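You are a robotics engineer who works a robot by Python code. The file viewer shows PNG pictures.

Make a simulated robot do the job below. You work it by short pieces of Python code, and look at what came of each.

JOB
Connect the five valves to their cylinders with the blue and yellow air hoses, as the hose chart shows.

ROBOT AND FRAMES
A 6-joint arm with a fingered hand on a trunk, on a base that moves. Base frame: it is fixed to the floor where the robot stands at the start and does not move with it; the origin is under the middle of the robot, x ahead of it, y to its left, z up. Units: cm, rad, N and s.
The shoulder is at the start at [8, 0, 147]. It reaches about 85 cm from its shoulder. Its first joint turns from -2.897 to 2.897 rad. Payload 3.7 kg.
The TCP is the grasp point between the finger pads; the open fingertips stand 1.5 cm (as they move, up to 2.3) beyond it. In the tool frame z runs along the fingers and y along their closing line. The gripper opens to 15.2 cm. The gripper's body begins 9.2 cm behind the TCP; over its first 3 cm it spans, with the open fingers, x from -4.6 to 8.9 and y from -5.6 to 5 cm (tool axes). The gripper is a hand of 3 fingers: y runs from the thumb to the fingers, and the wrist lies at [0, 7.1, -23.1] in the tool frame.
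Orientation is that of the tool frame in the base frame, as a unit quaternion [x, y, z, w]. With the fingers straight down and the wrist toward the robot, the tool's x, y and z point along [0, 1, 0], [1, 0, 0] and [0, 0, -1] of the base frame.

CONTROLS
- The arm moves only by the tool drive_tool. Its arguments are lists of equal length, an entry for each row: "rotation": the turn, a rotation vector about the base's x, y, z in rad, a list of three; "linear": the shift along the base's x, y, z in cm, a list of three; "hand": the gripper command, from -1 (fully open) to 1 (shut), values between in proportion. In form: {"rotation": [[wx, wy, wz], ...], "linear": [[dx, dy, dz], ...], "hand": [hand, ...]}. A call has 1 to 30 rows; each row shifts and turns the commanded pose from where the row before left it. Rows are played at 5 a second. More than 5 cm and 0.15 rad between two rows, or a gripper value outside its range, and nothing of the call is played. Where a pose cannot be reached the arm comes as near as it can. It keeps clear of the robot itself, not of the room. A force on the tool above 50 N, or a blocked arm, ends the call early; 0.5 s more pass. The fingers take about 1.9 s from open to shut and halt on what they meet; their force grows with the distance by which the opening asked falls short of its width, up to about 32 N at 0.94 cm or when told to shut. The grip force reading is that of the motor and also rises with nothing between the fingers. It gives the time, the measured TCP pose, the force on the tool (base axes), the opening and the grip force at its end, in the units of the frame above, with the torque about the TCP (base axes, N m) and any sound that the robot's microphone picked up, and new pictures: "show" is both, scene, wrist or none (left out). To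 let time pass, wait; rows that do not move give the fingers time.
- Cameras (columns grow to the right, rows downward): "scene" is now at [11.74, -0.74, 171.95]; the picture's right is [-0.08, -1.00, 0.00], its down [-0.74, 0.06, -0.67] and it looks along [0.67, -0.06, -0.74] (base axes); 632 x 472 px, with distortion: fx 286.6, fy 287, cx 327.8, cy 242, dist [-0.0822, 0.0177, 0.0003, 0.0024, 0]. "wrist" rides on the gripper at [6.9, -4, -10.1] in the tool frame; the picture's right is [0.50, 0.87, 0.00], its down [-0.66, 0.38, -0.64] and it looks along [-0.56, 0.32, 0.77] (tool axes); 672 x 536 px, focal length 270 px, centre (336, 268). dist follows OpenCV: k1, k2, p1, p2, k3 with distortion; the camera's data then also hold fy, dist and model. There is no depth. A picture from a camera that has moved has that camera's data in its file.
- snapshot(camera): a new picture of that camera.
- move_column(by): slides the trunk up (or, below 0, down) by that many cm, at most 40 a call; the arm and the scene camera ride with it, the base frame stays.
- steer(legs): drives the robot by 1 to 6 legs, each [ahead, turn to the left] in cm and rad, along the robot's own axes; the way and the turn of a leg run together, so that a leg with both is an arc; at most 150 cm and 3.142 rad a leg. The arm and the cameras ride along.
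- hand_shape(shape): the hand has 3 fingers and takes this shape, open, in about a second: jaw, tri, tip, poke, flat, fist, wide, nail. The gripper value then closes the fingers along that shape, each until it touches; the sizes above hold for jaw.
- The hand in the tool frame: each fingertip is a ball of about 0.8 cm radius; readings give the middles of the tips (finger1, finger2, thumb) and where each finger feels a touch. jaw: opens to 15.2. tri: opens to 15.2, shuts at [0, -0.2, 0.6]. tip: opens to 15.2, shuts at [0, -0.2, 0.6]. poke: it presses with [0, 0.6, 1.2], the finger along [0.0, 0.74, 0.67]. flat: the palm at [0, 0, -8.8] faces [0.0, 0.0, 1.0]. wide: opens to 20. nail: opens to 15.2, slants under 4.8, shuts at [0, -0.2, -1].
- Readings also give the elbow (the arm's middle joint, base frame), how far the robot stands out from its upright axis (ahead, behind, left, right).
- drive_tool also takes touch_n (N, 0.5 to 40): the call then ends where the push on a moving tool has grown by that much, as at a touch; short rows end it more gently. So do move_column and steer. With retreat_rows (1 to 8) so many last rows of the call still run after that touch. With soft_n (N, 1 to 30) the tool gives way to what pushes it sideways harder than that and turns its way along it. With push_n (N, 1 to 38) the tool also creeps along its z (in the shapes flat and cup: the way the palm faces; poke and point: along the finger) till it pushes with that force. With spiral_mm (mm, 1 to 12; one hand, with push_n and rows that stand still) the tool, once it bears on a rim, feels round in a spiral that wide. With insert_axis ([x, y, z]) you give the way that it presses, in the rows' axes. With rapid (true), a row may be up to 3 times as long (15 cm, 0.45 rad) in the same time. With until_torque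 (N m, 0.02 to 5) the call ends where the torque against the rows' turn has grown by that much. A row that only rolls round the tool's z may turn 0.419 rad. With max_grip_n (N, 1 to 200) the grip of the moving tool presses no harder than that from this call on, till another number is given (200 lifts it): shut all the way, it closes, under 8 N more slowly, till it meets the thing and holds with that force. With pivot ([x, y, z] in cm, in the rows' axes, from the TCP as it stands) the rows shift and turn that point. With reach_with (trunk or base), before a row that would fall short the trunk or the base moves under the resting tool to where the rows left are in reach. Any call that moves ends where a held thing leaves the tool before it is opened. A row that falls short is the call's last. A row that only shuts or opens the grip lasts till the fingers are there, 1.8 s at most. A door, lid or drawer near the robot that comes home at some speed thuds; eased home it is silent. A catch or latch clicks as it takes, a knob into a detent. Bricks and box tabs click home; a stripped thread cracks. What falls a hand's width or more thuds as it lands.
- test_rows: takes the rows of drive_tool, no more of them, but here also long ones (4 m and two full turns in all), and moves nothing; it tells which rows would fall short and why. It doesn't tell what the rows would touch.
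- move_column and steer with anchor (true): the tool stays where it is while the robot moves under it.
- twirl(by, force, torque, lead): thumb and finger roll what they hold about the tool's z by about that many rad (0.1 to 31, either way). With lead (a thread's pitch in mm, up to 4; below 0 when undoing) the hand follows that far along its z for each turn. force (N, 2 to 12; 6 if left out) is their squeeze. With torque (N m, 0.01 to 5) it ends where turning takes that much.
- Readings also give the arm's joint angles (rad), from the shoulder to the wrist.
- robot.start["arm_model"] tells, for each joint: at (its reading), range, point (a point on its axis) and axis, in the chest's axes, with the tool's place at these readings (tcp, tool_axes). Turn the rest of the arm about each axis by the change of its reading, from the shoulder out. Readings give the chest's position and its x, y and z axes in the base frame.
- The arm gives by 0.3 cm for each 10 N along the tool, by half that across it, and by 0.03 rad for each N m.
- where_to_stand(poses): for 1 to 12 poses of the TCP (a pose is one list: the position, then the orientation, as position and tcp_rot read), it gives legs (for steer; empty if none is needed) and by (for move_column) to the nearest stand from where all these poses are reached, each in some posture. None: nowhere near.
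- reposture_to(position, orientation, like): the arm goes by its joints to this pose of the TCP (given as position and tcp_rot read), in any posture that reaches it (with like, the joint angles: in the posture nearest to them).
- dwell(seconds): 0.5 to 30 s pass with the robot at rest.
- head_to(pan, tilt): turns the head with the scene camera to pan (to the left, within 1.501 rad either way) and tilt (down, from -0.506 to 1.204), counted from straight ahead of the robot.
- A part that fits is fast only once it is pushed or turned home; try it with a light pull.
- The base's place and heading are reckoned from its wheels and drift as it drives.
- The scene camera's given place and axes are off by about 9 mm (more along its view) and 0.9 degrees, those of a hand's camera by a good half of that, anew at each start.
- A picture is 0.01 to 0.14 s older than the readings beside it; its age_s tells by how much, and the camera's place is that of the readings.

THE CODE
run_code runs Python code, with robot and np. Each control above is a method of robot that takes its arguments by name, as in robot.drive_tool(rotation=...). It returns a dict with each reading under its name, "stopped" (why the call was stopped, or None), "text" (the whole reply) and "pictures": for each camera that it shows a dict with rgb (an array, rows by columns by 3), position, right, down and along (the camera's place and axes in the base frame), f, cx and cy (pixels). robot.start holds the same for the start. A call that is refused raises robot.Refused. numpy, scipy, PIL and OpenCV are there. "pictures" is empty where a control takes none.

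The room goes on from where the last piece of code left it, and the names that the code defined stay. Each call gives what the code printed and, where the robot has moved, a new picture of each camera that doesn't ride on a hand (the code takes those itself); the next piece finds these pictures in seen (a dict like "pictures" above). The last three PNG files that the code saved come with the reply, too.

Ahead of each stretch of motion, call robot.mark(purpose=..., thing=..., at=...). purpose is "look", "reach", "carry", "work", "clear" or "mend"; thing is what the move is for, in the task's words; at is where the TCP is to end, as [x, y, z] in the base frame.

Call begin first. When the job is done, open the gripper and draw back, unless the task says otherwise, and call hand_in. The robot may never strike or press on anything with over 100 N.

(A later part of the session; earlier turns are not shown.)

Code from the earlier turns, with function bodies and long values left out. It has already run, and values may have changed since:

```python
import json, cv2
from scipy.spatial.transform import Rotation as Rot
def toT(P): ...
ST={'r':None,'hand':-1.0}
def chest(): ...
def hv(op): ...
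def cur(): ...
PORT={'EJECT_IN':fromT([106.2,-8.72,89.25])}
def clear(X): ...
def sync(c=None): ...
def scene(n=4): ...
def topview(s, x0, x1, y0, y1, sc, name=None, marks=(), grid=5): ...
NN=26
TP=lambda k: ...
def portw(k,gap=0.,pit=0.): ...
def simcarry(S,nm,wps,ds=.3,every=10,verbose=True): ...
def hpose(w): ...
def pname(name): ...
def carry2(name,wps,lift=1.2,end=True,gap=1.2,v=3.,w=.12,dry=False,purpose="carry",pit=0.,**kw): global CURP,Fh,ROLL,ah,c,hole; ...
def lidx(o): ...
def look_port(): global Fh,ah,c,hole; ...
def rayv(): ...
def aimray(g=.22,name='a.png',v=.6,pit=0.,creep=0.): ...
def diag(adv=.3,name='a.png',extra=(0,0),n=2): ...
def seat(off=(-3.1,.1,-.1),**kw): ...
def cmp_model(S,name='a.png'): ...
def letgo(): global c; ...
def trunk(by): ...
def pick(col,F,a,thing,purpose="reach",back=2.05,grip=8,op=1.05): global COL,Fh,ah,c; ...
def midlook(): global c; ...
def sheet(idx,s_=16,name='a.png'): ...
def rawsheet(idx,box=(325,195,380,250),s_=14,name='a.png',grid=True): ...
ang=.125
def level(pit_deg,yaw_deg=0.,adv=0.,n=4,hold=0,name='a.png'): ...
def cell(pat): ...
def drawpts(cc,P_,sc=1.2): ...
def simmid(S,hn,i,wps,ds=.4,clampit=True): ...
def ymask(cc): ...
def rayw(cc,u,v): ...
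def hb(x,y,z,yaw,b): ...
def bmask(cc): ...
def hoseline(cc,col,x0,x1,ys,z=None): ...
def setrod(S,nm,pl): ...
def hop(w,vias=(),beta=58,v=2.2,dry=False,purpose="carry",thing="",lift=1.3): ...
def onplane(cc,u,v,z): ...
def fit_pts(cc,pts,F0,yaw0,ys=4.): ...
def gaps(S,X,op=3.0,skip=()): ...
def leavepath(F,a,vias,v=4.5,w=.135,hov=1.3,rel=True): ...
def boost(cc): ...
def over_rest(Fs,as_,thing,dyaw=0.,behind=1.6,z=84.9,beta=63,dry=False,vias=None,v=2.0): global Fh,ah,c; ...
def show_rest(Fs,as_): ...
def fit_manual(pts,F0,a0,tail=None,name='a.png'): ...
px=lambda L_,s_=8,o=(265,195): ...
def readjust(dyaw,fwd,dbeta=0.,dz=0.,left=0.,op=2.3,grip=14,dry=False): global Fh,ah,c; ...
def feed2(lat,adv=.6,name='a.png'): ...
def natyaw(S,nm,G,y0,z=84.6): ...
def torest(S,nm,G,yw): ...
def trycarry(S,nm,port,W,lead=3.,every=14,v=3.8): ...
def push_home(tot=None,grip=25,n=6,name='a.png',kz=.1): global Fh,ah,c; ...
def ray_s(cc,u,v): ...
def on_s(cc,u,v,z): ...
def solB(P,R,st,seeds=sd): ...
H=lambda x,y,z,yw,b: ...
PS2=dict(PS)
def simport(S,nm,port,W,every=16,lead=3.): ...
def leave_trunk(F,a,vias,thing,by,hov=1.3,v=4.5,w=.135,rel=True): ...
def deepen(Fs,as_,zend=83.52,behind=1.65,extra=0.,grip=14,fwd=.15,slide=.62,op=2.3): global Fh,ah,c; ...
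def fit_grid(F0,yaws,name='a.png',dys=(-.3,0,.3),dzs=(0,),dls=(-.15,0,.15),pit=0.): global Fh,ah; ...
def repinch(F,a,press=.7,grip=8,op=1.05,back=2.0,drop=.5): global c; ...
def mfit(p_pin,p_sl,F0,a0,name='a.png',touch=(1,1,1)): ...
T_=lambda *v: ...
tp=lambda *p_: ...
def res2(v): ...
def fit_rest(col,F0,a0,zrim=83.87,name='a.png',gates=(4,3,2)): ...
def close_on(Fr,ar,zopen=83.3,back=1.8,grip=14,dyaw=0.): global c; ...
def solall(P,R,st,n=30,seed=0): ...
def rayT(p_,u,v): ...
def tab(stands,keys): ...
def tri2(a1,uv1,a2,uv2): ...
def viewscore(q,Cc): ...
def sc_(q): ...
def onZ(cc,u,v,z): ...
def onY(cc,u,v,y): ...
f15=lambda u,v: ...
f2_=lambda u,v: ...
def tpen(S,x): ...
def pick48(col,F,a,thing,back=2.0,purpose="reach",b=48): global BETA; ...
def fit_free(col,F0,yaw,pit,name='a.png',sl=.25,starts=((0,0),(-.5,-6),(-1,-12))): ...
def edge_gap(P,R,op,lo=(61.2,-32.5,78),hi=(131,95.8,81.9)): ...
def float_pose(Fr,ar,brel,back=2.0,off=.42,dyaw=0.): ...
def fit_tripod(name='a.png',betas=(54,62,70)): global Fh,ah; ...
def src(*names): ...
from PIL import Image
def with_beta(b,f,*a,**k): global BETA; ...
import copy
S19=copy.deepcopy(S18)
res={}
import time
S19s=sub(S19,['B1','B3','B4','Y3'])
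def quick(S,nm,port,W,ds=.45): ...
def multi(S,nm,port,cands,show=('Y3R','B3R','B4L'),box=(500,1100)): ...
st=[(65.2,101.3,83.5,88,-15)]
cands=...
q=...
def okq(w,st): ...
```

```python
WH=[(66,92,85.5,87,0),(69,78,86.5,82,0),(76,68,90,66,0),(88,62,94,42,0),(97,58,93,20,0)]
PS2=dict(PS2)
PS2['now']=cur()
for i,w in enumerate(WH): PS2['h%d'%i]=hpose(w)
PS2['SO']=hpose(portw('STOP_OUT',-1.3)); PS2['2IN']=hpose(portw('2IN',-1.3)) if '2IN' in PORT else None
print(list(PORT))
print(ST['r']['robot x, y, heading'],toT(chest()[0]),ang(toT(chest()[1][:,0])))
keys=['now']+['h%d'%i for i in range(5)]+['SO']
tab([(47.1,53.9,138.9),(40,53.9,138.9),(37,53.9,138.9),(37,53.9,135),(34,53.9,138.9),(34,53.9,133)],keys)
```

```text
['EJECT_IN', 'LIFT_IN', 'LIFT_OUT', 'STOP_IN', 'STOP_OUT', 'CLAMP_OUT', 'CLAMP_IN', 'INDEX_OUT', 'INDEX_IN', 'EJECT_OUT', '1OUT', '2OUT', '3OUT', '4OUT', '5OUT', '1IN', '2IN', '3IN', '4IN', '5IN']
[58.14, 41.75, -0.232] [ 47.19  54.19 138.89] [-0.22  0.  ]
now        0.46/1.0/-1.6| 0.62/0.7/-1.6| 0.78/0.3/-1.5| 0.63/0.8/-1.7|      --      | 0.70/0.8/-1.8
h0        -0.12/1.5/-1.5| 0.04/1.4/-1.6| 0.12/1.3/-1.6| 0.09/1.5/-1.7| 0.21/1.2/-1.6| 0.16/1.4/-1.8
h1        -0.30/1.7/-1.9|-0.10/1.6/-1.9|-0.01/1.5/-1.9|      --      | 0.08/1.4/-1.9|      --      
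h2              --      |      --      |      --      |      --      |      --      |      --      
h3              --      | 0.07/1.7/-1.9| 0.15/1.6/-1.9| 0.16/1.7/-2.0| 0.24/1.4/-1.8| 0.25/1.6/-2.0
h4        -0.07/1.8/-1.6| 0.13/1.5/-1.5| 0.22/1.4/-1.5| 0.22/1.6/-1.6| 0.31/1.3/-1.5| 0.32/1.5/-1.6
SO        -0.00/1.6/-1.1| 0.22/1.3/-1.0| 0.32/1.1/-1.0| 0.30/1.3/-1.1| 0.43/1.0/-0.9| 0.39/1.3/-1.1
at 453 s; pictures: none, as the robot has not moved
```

```python
def qq(w,st):
    q=solB(*hpose(w),st); return '   --    ' if q is None else '%4.2f/%4.2f'%(q[1],q[4])
for h in (138.9,145,147.5):
    print('trunk',h)
    for w in [(69,78,86.5,82),(72,72,88,72),(76,68,90,62),(82,65,92,50),(88,62,94,38)]:
        print(w,'|'.join(qq((*w,5,ro),(47.2,54.2,h)) for ro in (-40,-25,-10,0,10,25,40)))
```

```text
trunk 138.9
(69, 78, 86.5, 82) -0.56/-1.17|-0.46/-1.50|-0.36/-1.75|-0.29/-1.89|-0.22/-1.99|   --    |   --    
(72, 72, 88, 72) -0.60/-1.43|-0.49/-1.71|-0.39/-1.94|   --    |   --    |   --    |   --    
(76, 68, 90, 62) -0.57/-1.52|-0.47/-1.79|   --    |   --    |   --    |   --    |   --    
(82, 65, 92, 50) -0.51/-1.43|-0.41/-1.72|-0.30/-1.94|   --    |   --    |   --    |   --    
(88, 62, 94, 38) -0.42/-1.34|-0.33/-1.61|-0.24/-1.82|-0.18/-1.92|-0.13/-2.00|   --    |   --    
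trunk 145
(69, 78, 86.5, 82) -0.47/-1.02|-0.39/-1.34|-0.29/-1.60|-0.21/-1.73|-0.13/-1.84|0.02/-1.95|   --    
(72, 72, 88, 72) -0.52/-1.27|-0.43/-1.55|-0.32/-1.77|-0.25/-1.89|-0.17/-1.99|   --    |   --    
(76, 68, 90, 62) -0.51/-1.36|-0.42/-1.63|-0.31/-1.85|-0.24/-1.97|   --    |   --    |   --    
(82, 65, 92, 50) -0.47/-1.27|-0.37/-1.56|-0.27/-1.79|-0.20/-1.91|   --    |   --    |   --    
(88, 62, 94, 38) -0.40/-1.16|-0.32/-1.45|-0.22/-1.67|-0.16/-1.79|-0.09/-1.89|   --    |   --    
trunk 147.5
(69, 78, 86.5, 82) -0.43/-0.95|-0.35/-1.28|-0.24/-1.53|-0.16/-1.66|-0.07/-1.76|0.13/-1.84|   --    
(72, 72, 88, 72) -0.48/-1.20|-0.39/-1.48|-0.28/-1.70|-0.20/-1.82|-0.12/-1.91|0.04/-2.00|   --    
(76, 68, 90, 62) -0.48/-1.29|-0.38/-1.56|-0.28/-1.78|-0.20/-1.89|-0.12/-1.99|   --    |   --    
(82, 65, 92, 50) -0.44/-1.20|-0.35/-1.49|-0.24/-1.72|-0.17/-1.85|-0.09/-1.95|   --    |   --    
(88, 62, 94, 38) -0.38/-1.09|-0.30/-1.38|-0.20/-1.61|-0.13/-1.74|-0.06/-1.84|0.05/-1.96|   --
at 453 s; pictures: none, as the robot has not moved
```

```python
st=[(64.9,101.4,86.8,89,-38)]
WN=[(65.3,97,85.8,88,-8,0),(66,90,85.3,87,0,0),(68.5,78,86.3,82,2,-4),(72,72,88,74,4,-6),(76.5,68,90,62,5,-7),(82,65,92,50,5,-6),(88,62,93.5,38,3,-3),(96,58.5,92.5,17,1,0)]
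WO=[(65.3,97,85.8,88,-8,0),(66,90,85.3,87,0,0),(68,77,86,83,2,-4),(71.5,70,88,75,4,-7),(77,66,91,61,5,-8),(83,63,93,48,5,-6),(89,61,94,36,3,-3),(96,58.5,92.5,17,1,0)]
WP=[(65.3,97,85.8,88,-8,0),(66.5,90,85.3,87,0,0),(70,80,86.3,80,2,-4),(74,74,88.5,70,4,-6),(78.5,70,91,58,5,-7),(84,66,93,46,5,-6),(89,63,94,34,3,-3),(96,58.5,92.5,15,1,0)]
for W in (WN,WO,WP): print([qq(w,(47.2,54.2,145.4)) for w in W])
multi(S19s,'Y3L','STOP_OUT',{k:st+[w[:5] for w in W] for k,W in (('N',WN),('O',WO),('P',WP))})
```

```text
['0.07/-1.29', '-0.08/-1.35', '-0.26/-1.66', '-0.27/-1.83', '-0.27/-1.87', '-0.24/-1.83', '-0.17/-1.75', '-0.10/-1.39']
['0.07/-1.29', '-0.08/-1.35', '-0.26/-1.70', '-0.27/-1.90', '-0.26/-1.94', '-0.22/-1.88', '-0.16/-1.75', '-0.10/-1.39']
['0.07/-1.29', '-0.07/-1.36', '-0.23/-1.58', '-0.27/-1.72', '-0.29/-1.75', '-0.25/-1.74', '-0.20/-1.65', '-0.12/-1.35']
N minx 63.4 {'Y3R': [63.4, 8.8, 82.5, -98.8], 'B3R': [69.2, 21.1, 82.6, -96.0], 'B4L': [67.8, 52.1, 82.6, 92.3]} maxload [ 68.  57.  54. 516. 266.] gap 66.0 5.6
O minx 63.4 {'Y3R': [63.4, 8.1, 82.5, -100.8], 'B3R': [69.2, 21.1, 82.6, -96.9], 'B4L': [67.7, 52.1, 82.6, 92.4]} maxload [ 55.  35.  54. 516. 283.] gap 66.0 4.5
P minx 63.2 {'Y3R': [63.2, 10.6, 82.5, -96.5], 'B3R': [69.3, 21.1, 82.6, -95.2], 'B4L': [67.9, 52.1, 82.6, 92.4]} maxload [ 53.  20.  54. 516. 206.] gap 66.0 6.1
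at 453 s; pictures: t.png, a.png
```

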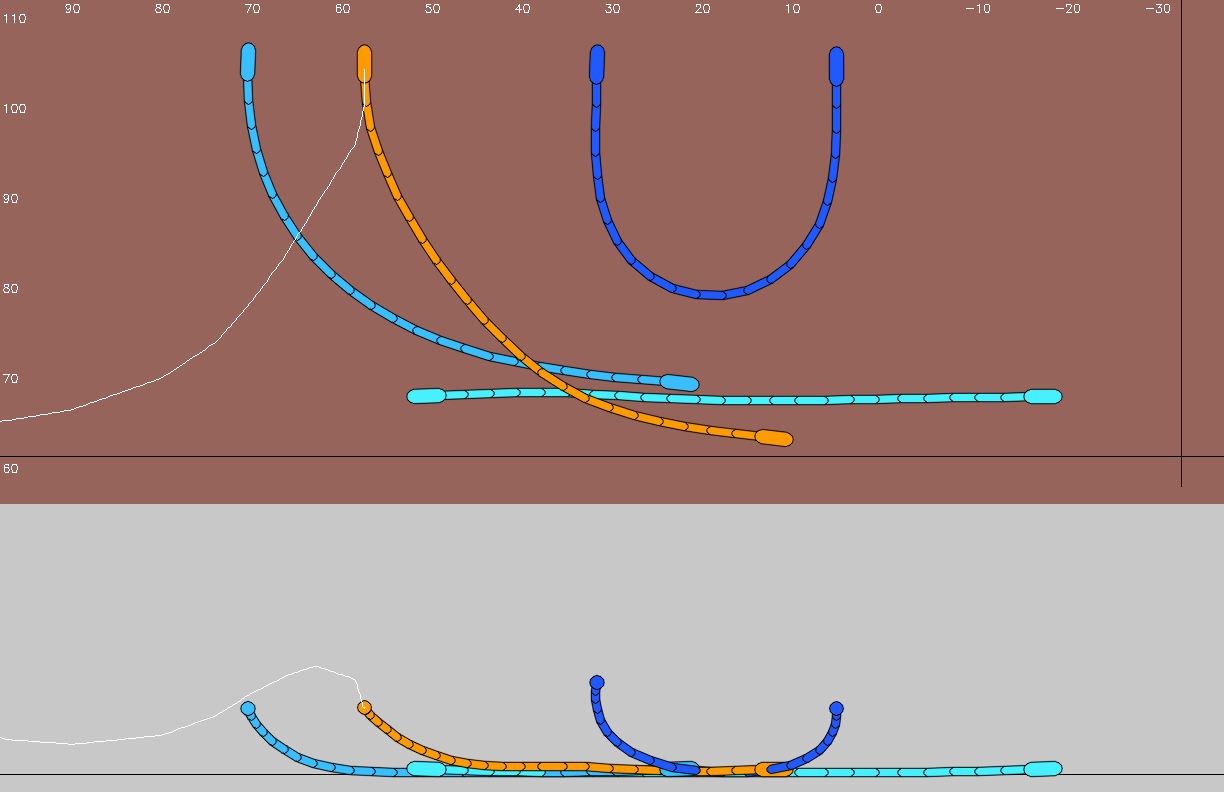

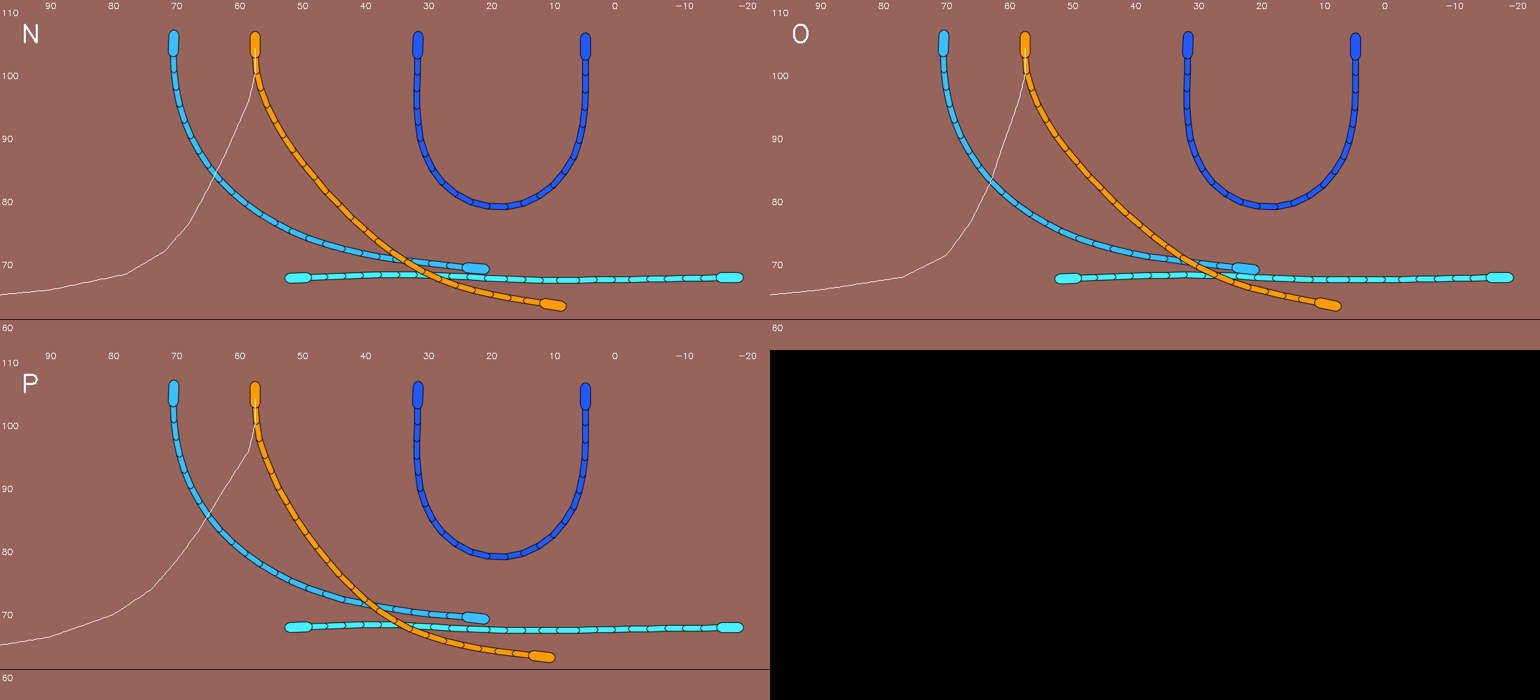

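```python
robot.mark(purpose="carry",thing=pname('STOP_OUT'),at=hpose(portw('STOP_OUT',-1.3))[0].tolist())
trunk(6.5); C,Rb=chest(); c=sync()
carry2('STOP_OUT',WN[:3],lift=0,end=False,v=3.5,dry=True)
carry2('STOP_OUT',WN[:3],lift=0,end=False,v=3.5)
s=scene(); topview(s,55,100,-30,60,14,'b.png'); Image.fromarray(c['rgb']).save('w.png')
```

```text
t 454.1 stop None P [86.58, 84.09, 86.75] F [-0.5, 0.3, 0.1] w 1.37 ff 14.2 q [-1.189, 0.456, 0.0, 0.969, 0.585, -1.613, 0.478] chest z 145.26
   fingertips [[1.15, 0.56, 0.51], [-1.06, 0.52, 0.5], [0.01, -1.4, 0.49]]
   touch [[0.7, 0.3, 0.7], [-0.6, 0.27, 0.42], [0.1, -0.8, 0.36]]
[[ -1.19   0.45   0.98   0.59  -1.62   0.48   0.    65.08 101.63  86.83  29.08   3.31]
 [ -1.16   0.34   1.11   0.63  -1.57   0.41   0.    65.15 100.73  86.67  28.97   3.14]
 [ -1.08   0.18   1.23   0.73  -1.44   0.19   0.    65.29  98.94  86.35  28.78   2.83]
 [ -0.98   0.06   1.24   0.88  -1.32  -0.12   0.    65.5   96.47  86.01  28.6    2.53]
 [ -0.79  -0.07   1.26   0.98  -1.34  -0.41   0.    66.13  90.94  85.69  28.4    2.15]
 [ -0.53  -0.19   1.36   0.94  -1.47  -0.6    0.    67.28  84.43  85.96  28.4    2.22]
 [ -0.24  -0.26   1.43   0.84  -1.63  -0.77   0.    68.4   79.03  86.42  28.48   2.47]
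 [ -0.17  -0.27   1.44   0.82  -1.66  -0.81   0.    68.62  77.95  86.51  28.5    2.53]]
t 457.5 stop None P [84.58, 60.24, 86.67] F [0.6, 0.3, -0.5] w 1.36 ff 14.8 q [-0.176, -0.262, 0.0, 1.431, 0.819, -1.662, -0.812] chest z 145.26
   fingertips [[1.15, 0.56, 0.51], [-1.06, 0.52, 0.5], [0.01, -1.4, 0.49]]
   touch [[0.53, 0.24, 0.58], [-0.66, 0.3, 0.47], [0.01, -0.74, 0.41]]
   joints allow a turn about the tool's z of [2.967, -0.524]
inhand F [0.38 0.18 2.04] a [0.21 0.17 0.96] beta 74.8 lat -2.5 d [1.23 1.26 1.29] back [1.26 1.73 1.84] n 67 15 rms 0.37
at 458 s; pictures: scene, a.png, b.png, w.png
```

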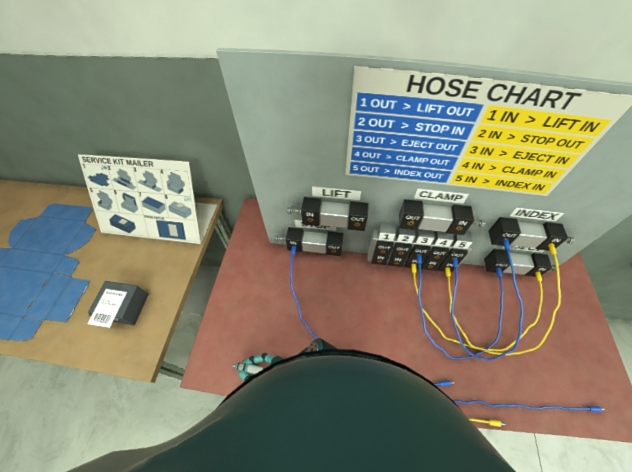

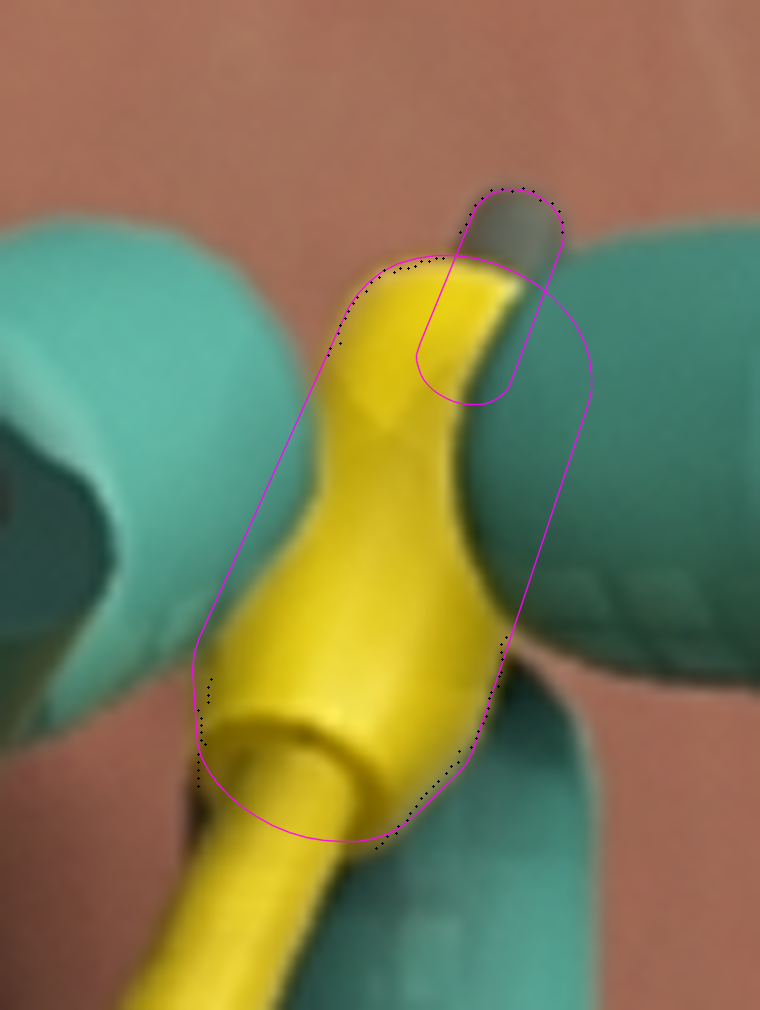

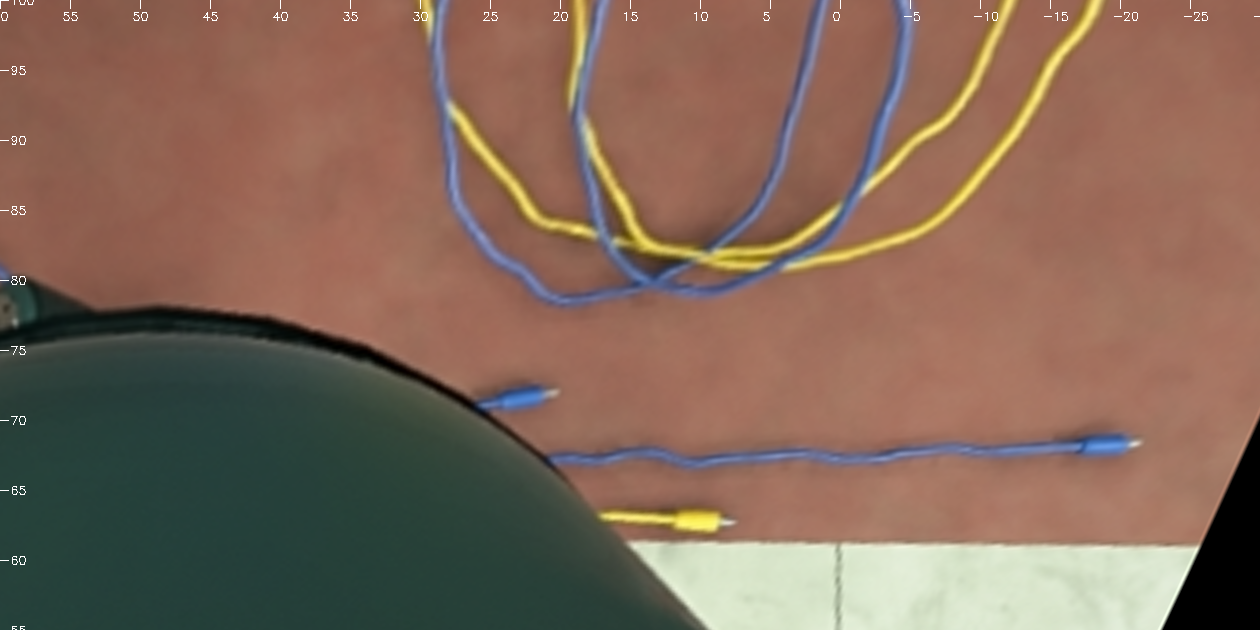

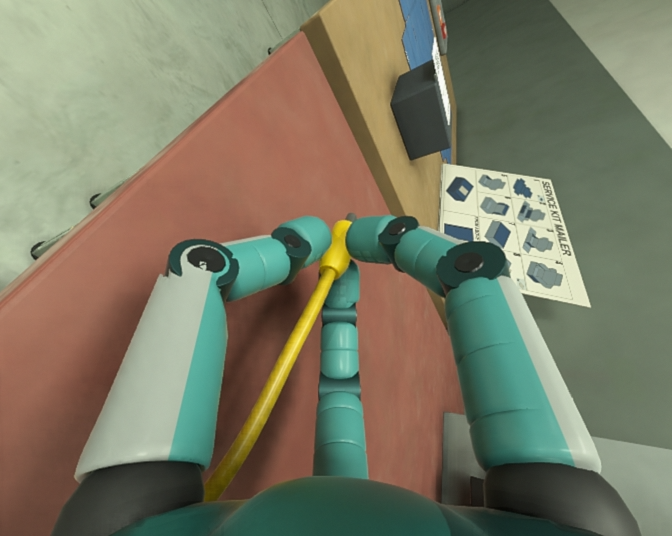

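```python
S20s=copy.deepcopy(S19s); simcarry(S20s,'Y3L',st+[w[:5] for w in WN[:3]],verbose=False); print(S20s.pose('Y3R'))
h=S20s.names.index('Y3'); idx=np.arange(h*NN+8,h*NN+NN); S20s.x[idx,0]-=np.linspace(0,S20s.x[idx[-1],0]-62.8,len(idx))
WQ=[(73,73,88.5,72,0,-6),(78,69,91,60,1,-7),(84,65.5,93,47,1,-6),(89,62.5,94,35,1,-3),(96,58.5,92.5,16,1,0)]
WR=[(72,72,88,74,0,-6),(76.5,68,90,62,1,-7),(82,65,92,50,1,-6),(88,62,93.5,38,1,-3),(96,58.5,92.5,17,1,0)]
WS=[(73,73,88,74,0,-6),(79,68,90,63,0,-8),(86,64,91,50,0,-7),(93,61.5,91.5,35,0,-3),(98,58.5,91,14,1,0)]
for W in (WQ,WR,WS): print([qq(w,(47.2,54.2,145.3)) for w in W])
multi(S20s,'Y3L','STOP_OUT',{k:[w[:5] for w in W] for k,W in (('Q',WQ),('R',WR),('S',WS))})
```

```text
(array([65.43, 10.26, 82.56]), array([ 0.15, -0.99,  0.03]))
['-0.27/-1.79', '-0.27/-1.82', '-0.23/-1.76', '-0.19/-1.65', '-0.12/-1.30']
['-0.26/-1.83', '-0.26/-1.87', '-0.23/-1.83', '-0.17/-1.73', '-0.11/-1.33']
['-0.24/-1.79', '-0.20/-1.85', '-0.11/-1.77', '-0.05/-1.58', '-0.07/-1.21']
Q minx 53.2 {'Y3R': [53.2, 17.4, 73.1, -135.2], 'B3R': [69.0, 21.0, 82.6, -96.1], 'B4L': [69.5, 52.0, 82.6, 85.0]} maxload [905.  64. 161. 306. 318.] gap 66.0 2.2
R minx 55.9 {'Y3R': [55.9, 12.2, 78.8, -125.1], 'B3R': [68.9, 21.0, 82.6, -97.7], 'B4L': [71.2, 51.8, 82.6, 81.5]} maxload [330.  61.  48. 325. 296.] gap 65.0 2.3
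S minx 56.3 {'Y3R': [56.3, 12.1, 78.8, -123.2], 'B3R': [68.9, 21.0, 82.6, -97.4], 'B4L': [70.1, 51.9, 82.6, 84.7]} maxload [271.  90.  82. 341. 300.] gap 56.0 2.2
at 458 s; pictures: t.png, a.png
```

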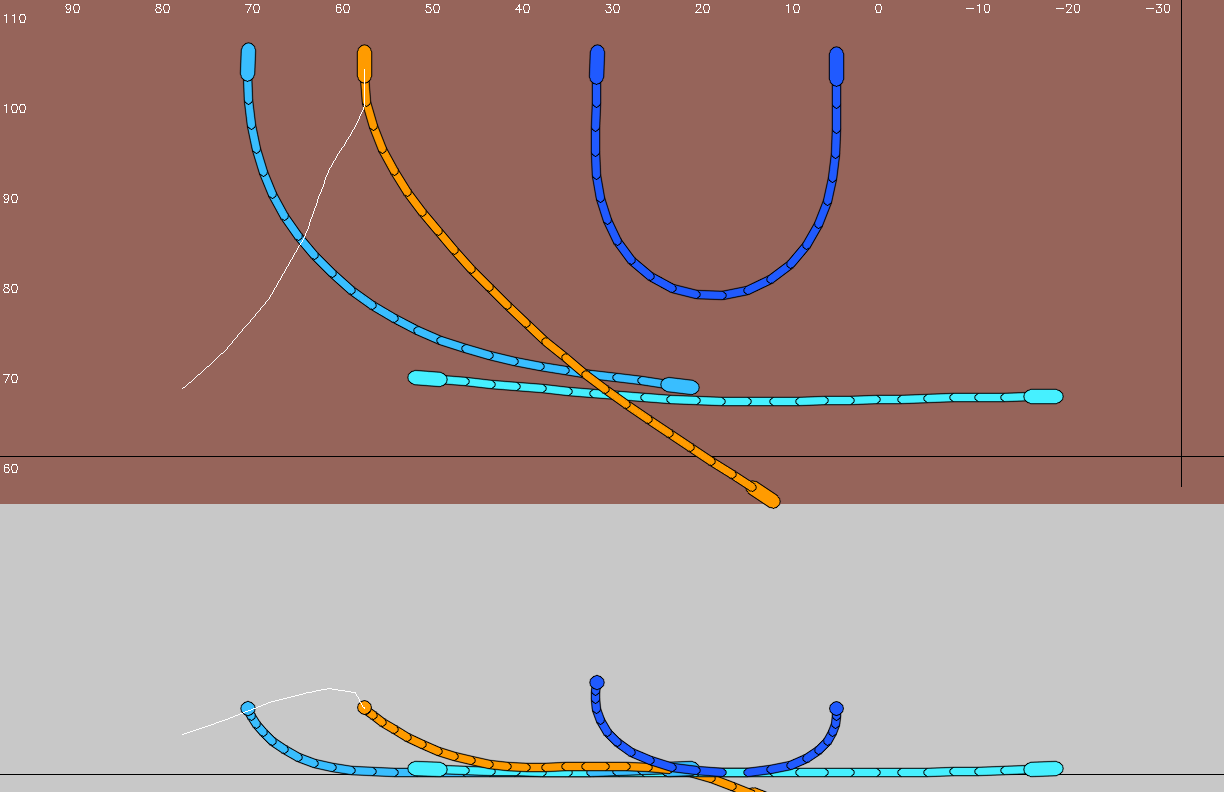

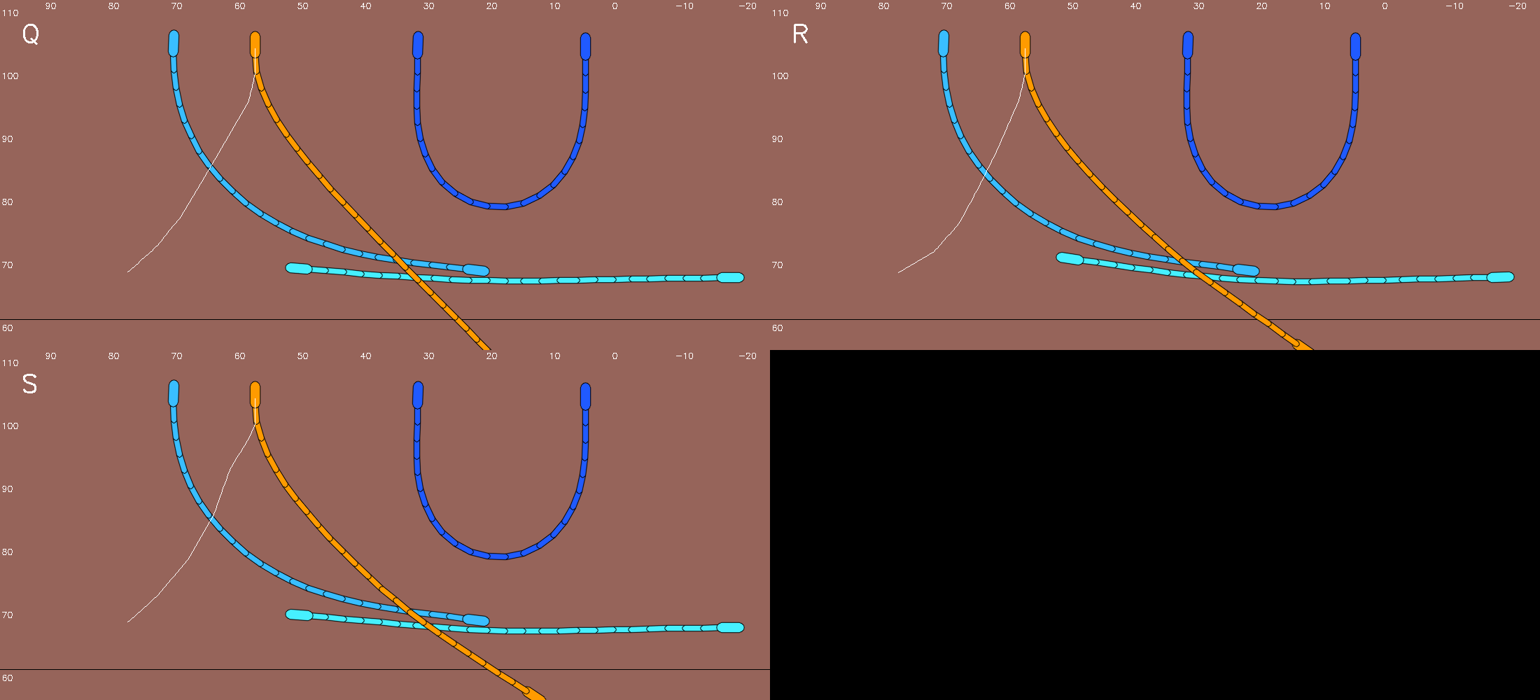

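```python
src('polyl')
S20s=copy.deepcopy(S19s); simcarry(S20s,'Y3L',st+[w[:5] for w in WN[:3]],verbose=False)
h=S20s.names.index('Y3'); print(S20s.x[h*NN:(h+1)*NN].round(1).tolist())
xs=S20s.x[h*NN:(h+1)*NN]; k=xs[:,1]<56; xs[k,0]=np.interp(xs[k,1],[8.5,17,35,56],[62.8,63.1,63.7,np.interp(56,xs[::-1,1],xs[::-1,0])])
h=S20s.names.index('B3'); xb=S20s.x[h*NN:(h+1)*NN]; print(xb[::3].round(1).tolist())
cands={'R':[w[:5] for w in WR],
'T':[(71,72,89,76,3),(75,66,95,62,10),(82,62,101,48,15),(91,59,103,30,15),(97,57,97,14,5)],
'U':[(74,76,88,72,0),(84,74,91,52,1),(94,70,95,30,1),(98,62,94,10,1)],
'V':[(72,73,88,70,0),(78,70,90,52,1),(86,66,92,32,1),(94,62,92,12,1),(98,58.5,91,3,1)],
'W':[(71,72,88,78,0),(75,65,90,68,1),(82,59,92,55,1),(90,54,93,42,1),(97,54,92.5,20,1)],
'X':[(72,74,92,74,8),(79,70,101,58,20),(88,64,108,40,25),(96,58,104,20,15),(98,57.5,96,8,3)]}
multi(S20s,'Y3L','STOP_OUT',cands)
```

```text
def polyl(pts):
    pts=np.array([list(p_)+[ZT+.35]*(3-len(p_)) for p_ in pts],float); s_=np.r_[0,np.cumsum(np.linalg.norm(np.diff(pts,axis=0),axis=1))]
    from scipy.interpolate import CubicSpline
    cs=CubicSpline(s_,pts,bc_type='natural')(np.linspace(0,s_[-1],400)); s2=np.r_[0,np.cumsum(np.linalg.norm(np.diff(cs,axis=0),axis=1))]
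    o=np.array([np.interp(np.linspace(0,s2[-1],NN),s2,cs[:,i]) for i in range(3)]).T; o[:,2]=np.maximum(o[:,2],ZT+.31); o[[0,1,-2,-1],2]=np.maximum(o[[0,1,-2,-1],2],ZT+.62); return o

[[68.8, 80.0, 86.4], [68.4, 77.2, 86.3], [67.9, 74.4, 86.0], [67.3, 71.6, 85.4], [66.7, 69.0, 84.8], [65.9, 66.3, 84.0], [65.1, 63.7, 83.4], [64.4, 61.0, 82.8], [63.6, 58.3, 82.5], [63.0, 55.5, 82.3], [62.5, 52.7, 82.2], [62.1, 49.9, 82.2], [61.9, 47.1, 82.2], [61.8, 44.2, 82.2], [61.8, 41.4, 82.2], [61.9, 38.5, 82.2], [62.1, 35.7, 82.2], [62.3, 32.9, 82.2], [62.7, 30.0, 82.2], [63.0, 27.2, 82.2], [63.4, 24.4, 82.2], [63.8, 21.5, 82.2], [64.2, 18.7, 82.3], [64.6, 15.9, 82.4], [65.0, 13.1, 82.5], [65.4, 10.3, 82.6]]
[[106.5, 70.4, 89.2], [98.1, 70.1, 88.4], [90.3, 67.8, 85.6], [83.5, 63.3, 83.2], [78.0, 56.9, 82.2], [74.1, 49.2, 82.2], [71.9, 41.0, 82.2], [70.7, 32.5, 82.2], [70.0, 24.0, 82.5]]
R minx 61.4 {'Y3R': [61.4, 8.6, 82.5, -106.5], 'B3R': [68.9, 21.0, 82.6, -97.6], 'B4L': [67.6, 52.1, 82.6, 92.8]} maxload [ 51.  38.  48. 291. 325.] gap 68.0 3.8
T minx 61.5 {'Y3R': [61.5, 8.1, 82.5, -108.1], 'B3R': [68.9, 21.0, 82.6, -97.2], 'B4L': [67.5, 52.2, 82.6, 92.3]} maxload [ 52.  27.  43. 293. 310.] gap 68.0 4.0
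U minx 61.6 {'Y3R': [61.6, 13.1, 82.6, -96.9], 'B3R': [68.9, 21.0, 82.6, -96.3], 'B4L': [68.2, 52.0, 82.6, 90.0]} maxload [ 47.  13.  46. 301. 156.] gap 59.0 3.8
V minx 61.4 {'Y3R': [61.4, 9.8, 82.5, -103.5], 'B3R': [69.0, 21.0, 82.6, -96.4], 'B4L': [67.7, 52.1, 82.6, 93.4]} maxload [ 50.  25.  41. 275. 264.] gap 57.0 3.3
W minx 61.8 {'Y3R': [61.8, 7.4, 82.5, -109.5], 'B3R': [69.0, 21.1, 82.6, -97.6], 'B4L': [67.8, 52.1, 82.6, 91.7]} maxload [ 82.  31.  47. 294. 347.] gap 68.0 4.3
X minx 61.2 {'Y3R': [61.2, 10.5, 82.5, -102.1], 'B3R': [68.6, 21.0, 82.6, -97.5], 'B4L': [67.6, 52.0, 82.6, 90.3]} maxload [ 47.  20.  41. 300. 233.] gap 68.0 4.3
at 458 s; pictures: t.png, a.png
```

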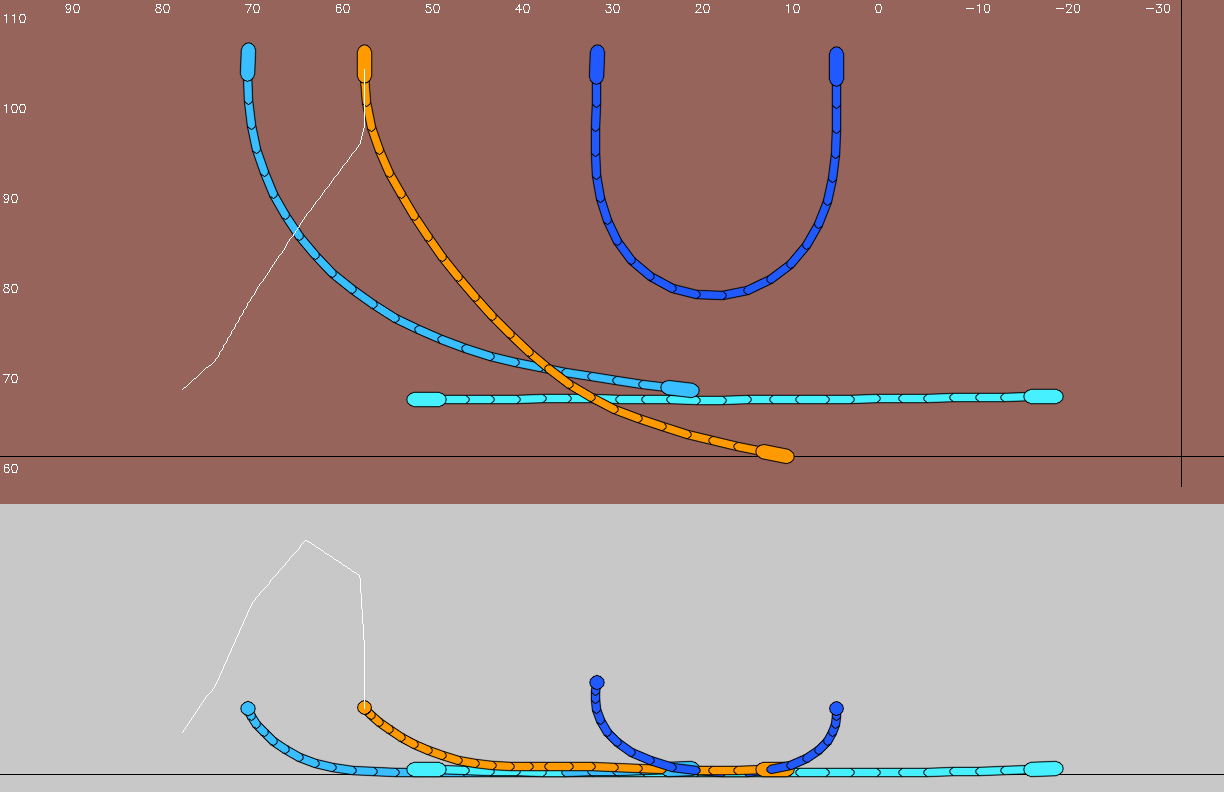

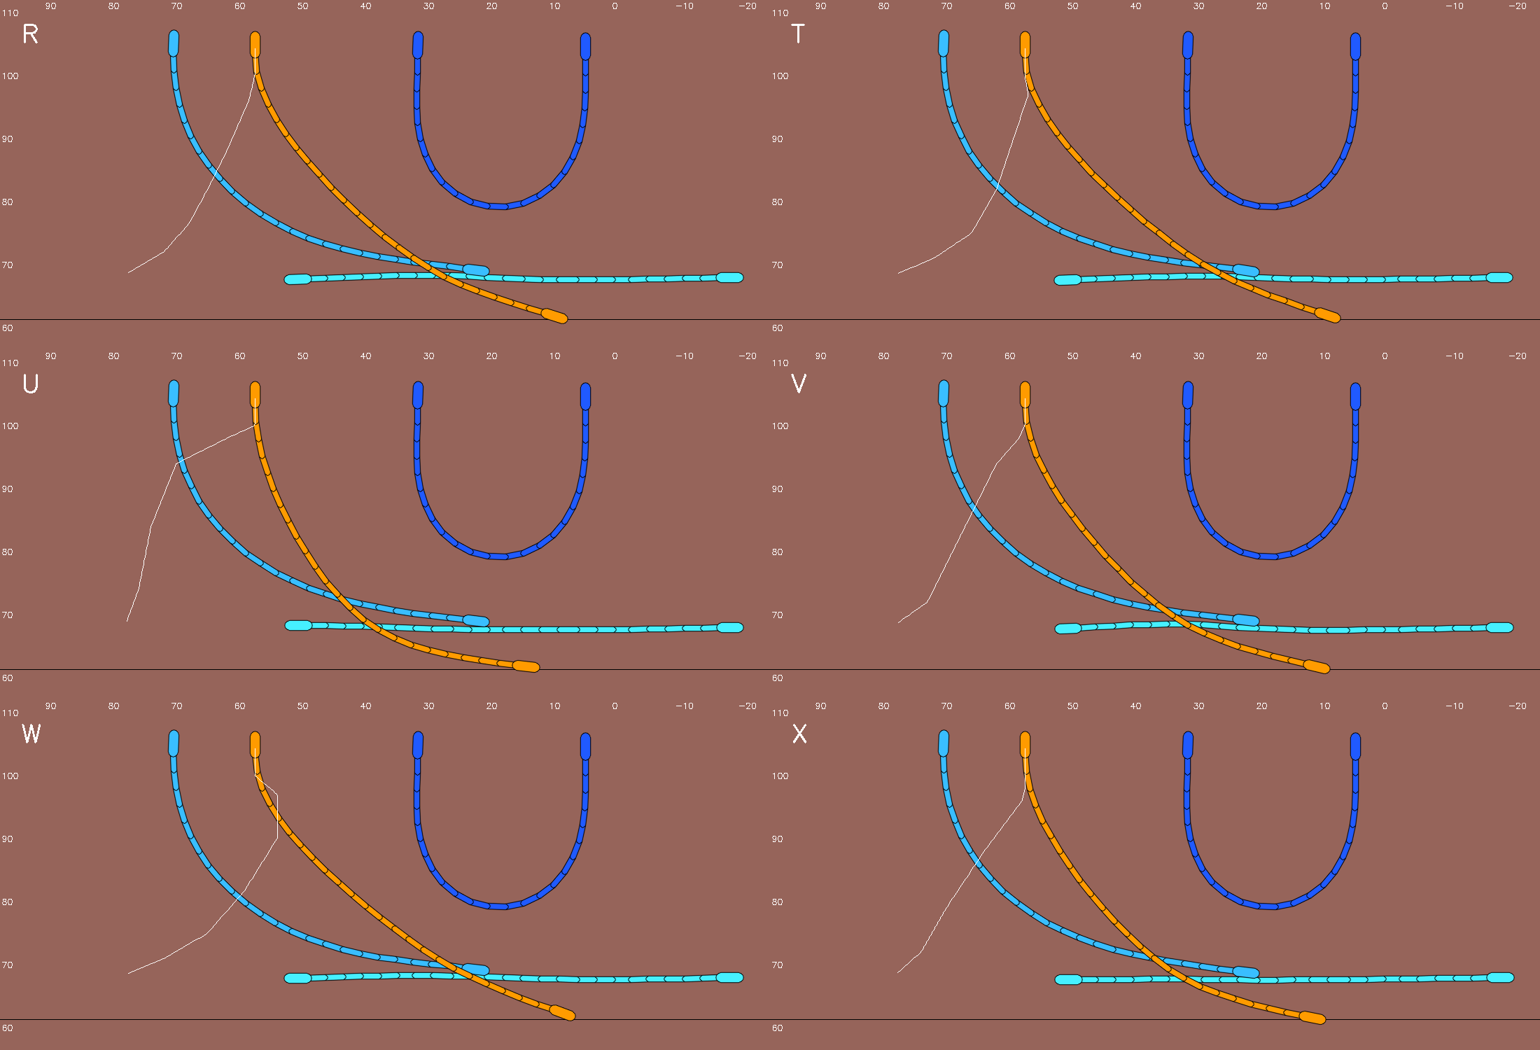

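```python
cands={'U2':[(75,77,88,72,0),(86,76,91,52,1),(97,72,95,32,1),(99,62,94,14,1)],
'U3':[(75,77,88,74,0),(86,75,91,58,1),(97,70,95,44,1),(99,60,94,28,1),(99,56,91.5,12,1)],
'U4':[(74,74,88,74,0),(85,70,91,58,1),(97,66,95,42,1),(99,56,95,28,1),(99,53,92,12,1)],
'U5':[(74,74,90,72,3),(85,70,99,54,12),(97,66,108,36,20),(99,54,108,24,20),(99,51,98,12,5),(99,55,92,4,1)]}
multi(S20s,'Y3L','STOP_OUT',cands)
```

```text
U2 minx 61.6 {'Y3R': [61.6, 15.5, 82.6, -99.7], 'B3R': [68.8, 21.0, 82.6, -96.3], 'B4L': [69.0, 52.0, 82.6, 85.0]} maxload [ 45.  18.  46. 302. 166.] gap 52.0 3.3
U3 minx 61.2 {'Y3R': [61.2, 13.3, 82.6, -98.2], 'B3R': [68.8, 21.0, 82.6, -96.3], 'B4L': [69.1, 51.9, 82.6, 87.2]} maxload [ 45.  16.  45. 295. 218.] gap 51.0 3.5
U4 minx 60.6 {'Y3R': [60.6, 10.5, 82.5, -104.1], 'B3R': [68.7, 21.0, 82.6, -96.5], 'B4L': [68.0, 52.0, 82.6, 91.5]} maxload [ 47.  25.  45. 296. 259.] gap 52.0 4.6
U5 minx 61.1 {'Y3R': [61.1, 12.8, 82.4, -113.3], 'B3R': [68.6, 20.7, 82.6, -93.7], 'B4L': [67.8, 52.1, 82.6, 90.2]} maxload [ 50.  25.  45. 363. 363.] gap 65.0 6.2
at 458 s; pictures: t.png, a.png
```

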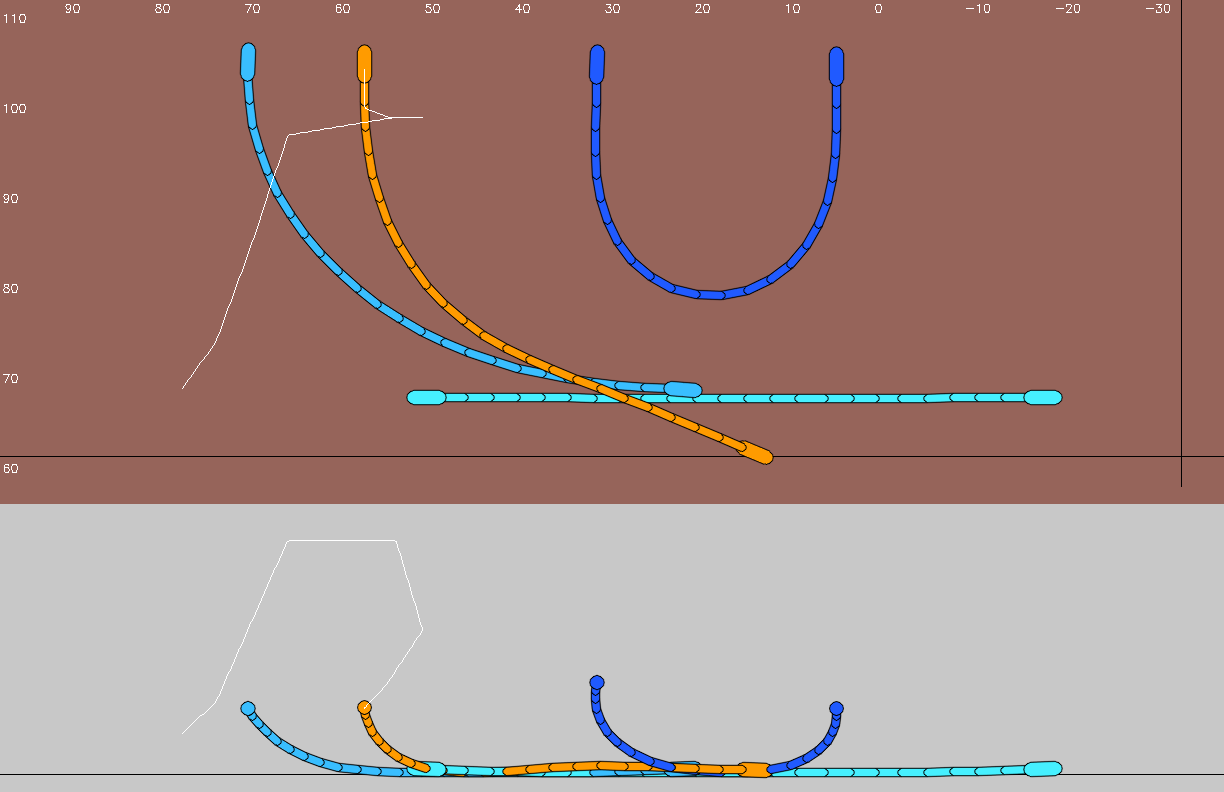

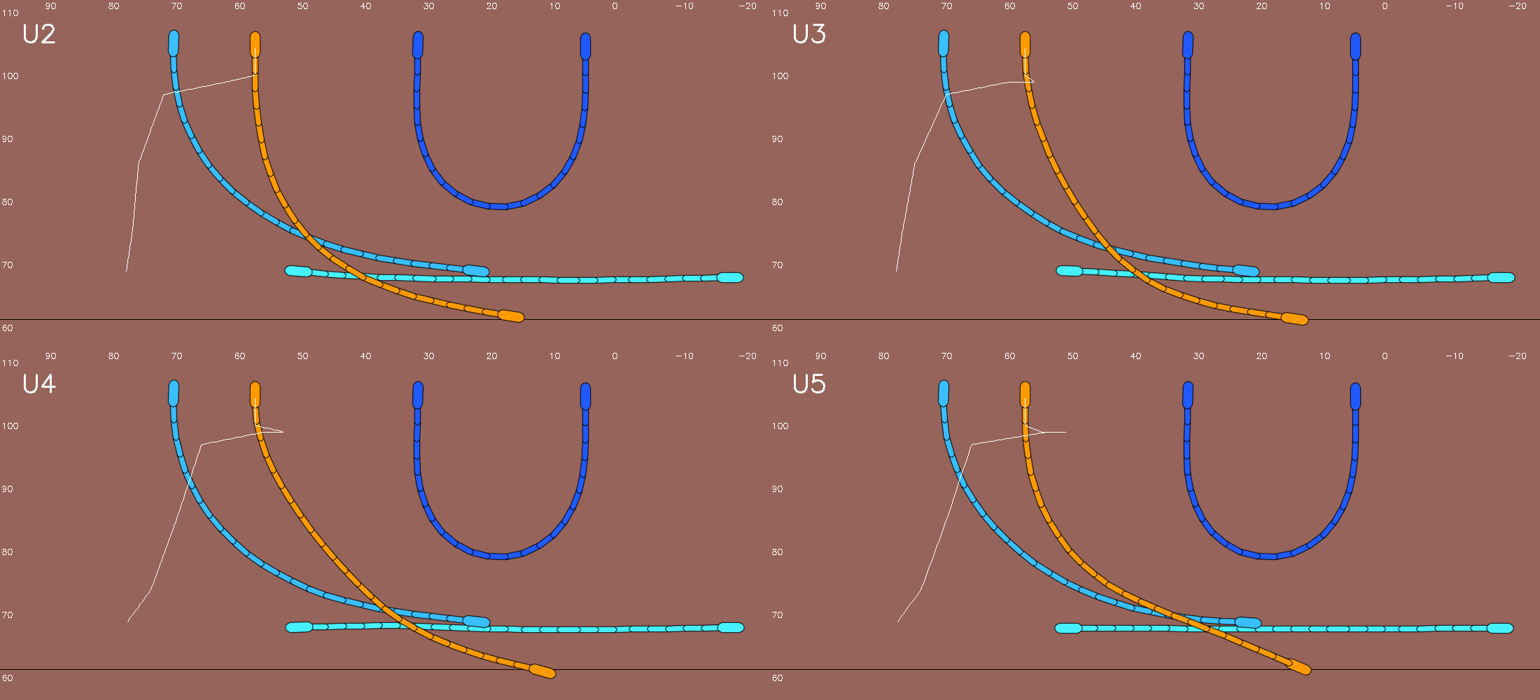

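```python
WR=[(72,72,88.2,74,0,-6),(76.5,68,90.5,62,1,-7),(82,64.5,92.5,50,1,-7),(88,60.5,93.5,38,1,-4),(96,56.5,92.5,18,1,0)]
S20=copy.deepcopy(S19)
for k in S20s.names: S20.x[S20.names.index(k)*NN:(S20.names.index(k)+1)*NN]=S20s.x[S20s.names.index(k)*NN:(S20s.names.index(k)+1)*NN]
S20.clamp('Y3L',*S20s.pose('Y3L'))
S21,o=simport(S20,'Y3L','STOP_OUT',[w[:5] for w in WR],every=30)
carry2('STOP_OUT',WR+[portw('STOP_OUT',3.,1)],lift=0,v=3.5,gap=1.4,dry=True)
carry2('STOP_OUT',WR+[portw('STOP_OUT',3.,1)],lift=0,v=3.5,gap=1.4)
```

```text
x    y    z  yaw pit | axial left up  Mnose Myaw gap_mm
[[ 69  78  86  82   2  43   2 -24 168 -59  68]
 [ 73  71  89  70   0  40   4 -23 221 -91  79]
 [ 80  66  92  54   1  11   6 -32 260 -73  79]
 [ 87  61  93  39   1  -5   3 -38 285 -21  84]
 [ 95  57  93  19   1 -19  -5 -39 263  82  80]
 [103  58  89   0   0 -23 -25 -39 242 288  72]
 [103  58  89   0   0 -23 -25 -39 242 288  72]]
gap at home [np.float64(6.7), np.float64(5.7)]
{'B3R': [69.0, 21.0, 83.0, -97.0], 'B4L': [68.0, 52.0, 83.0, 93.0], 'B4R': [68.0, -19.0, 83.0, -89.0], 'Y3R': [61.0, 9.0, 82.0, -111.0]}
[[ -0.17  -0.27   1.44   0.82  -1.67  -0.82   0.    68.61  77.85  86.56  28.49   2.56]
 [  0.03  -0.28   1.46   0.78  -1.75  -0.92   0.    70.3   74.95  87.43  28.53   3.19]
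 [  0.35  -0.28   1.51   0.75  -1.87  -1.01   0.    74.39  69.87  89.51  28.52   4.95]
 [  0.48  -0.26   1.58   0.82  -1.87  -0.89   0.    79.6   65.92  91.73  24.59   7.09]
 [  0.53  -0.2    1.58   0.9   -1.81  -0.72   0.    85.25  62.21  93.17  19.29   8.63]
 [  0.52  -0.14   1.52   0.99  -1.65  -0.56   0.    90.76  58.97  93.29  13.84   8.92]
 [  0.43  -0.11   1.44   1.08  -1.38  -0.42   0.    95.66  56.92  92.29   9.01   8.04]
 [  0.25  -0.1    1.35   1.15  -1.    -0.3    0.    98.95  57.12  90.3    5.68   6.03]
 [  0.15  -0.06   1.28   1.17  -0.82  -0.23   0.   101.14  57.42  89.45   3.47   5.23]
 [  0.14  -0.05   1.28   1.16  -0.82  -0.22   0.   101.54  57.42  89.48   3.07   5.28]]
t 461.5 stop None P [111.85, 32.77, 89.45] F [1.0, -0.1, -0.5] w 1.4 ff 13.4 q [0.141, -0.047, 0.0, 1.265, 1.169, -0.819, -0.227] chest z 145.26
   fingertips [[1.15, 0.56, 0.51], [-1.06, 0.52, 0.5], [0.06, -1.28, 0.43]]
   touch [[0.59, 0.29, 0.61], [-0.59, 0.32, 0.38], [0.05, -0.78, 0.37]]
   joints allow a turn about the tool's z of [1.571, -3.84]
inhand F [0.36 0.14 2.04] a [0.21 0.12 0.97] beta 76.1 lat -0.2 d [1.24 1.22 1.21] back [1.27 1.74 1.8 ] n 59 18 rms 0.27
hole [106.32  57.47  89.27] tip-hole [-1.6   0.14 -0.08] axis [ 1.    0.03 -0.02]
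d23 2.12 offset(touch) 0.29 offset(fit) 0.59 top 1.28 True
at 462 s; pictures: scene, a.png
```

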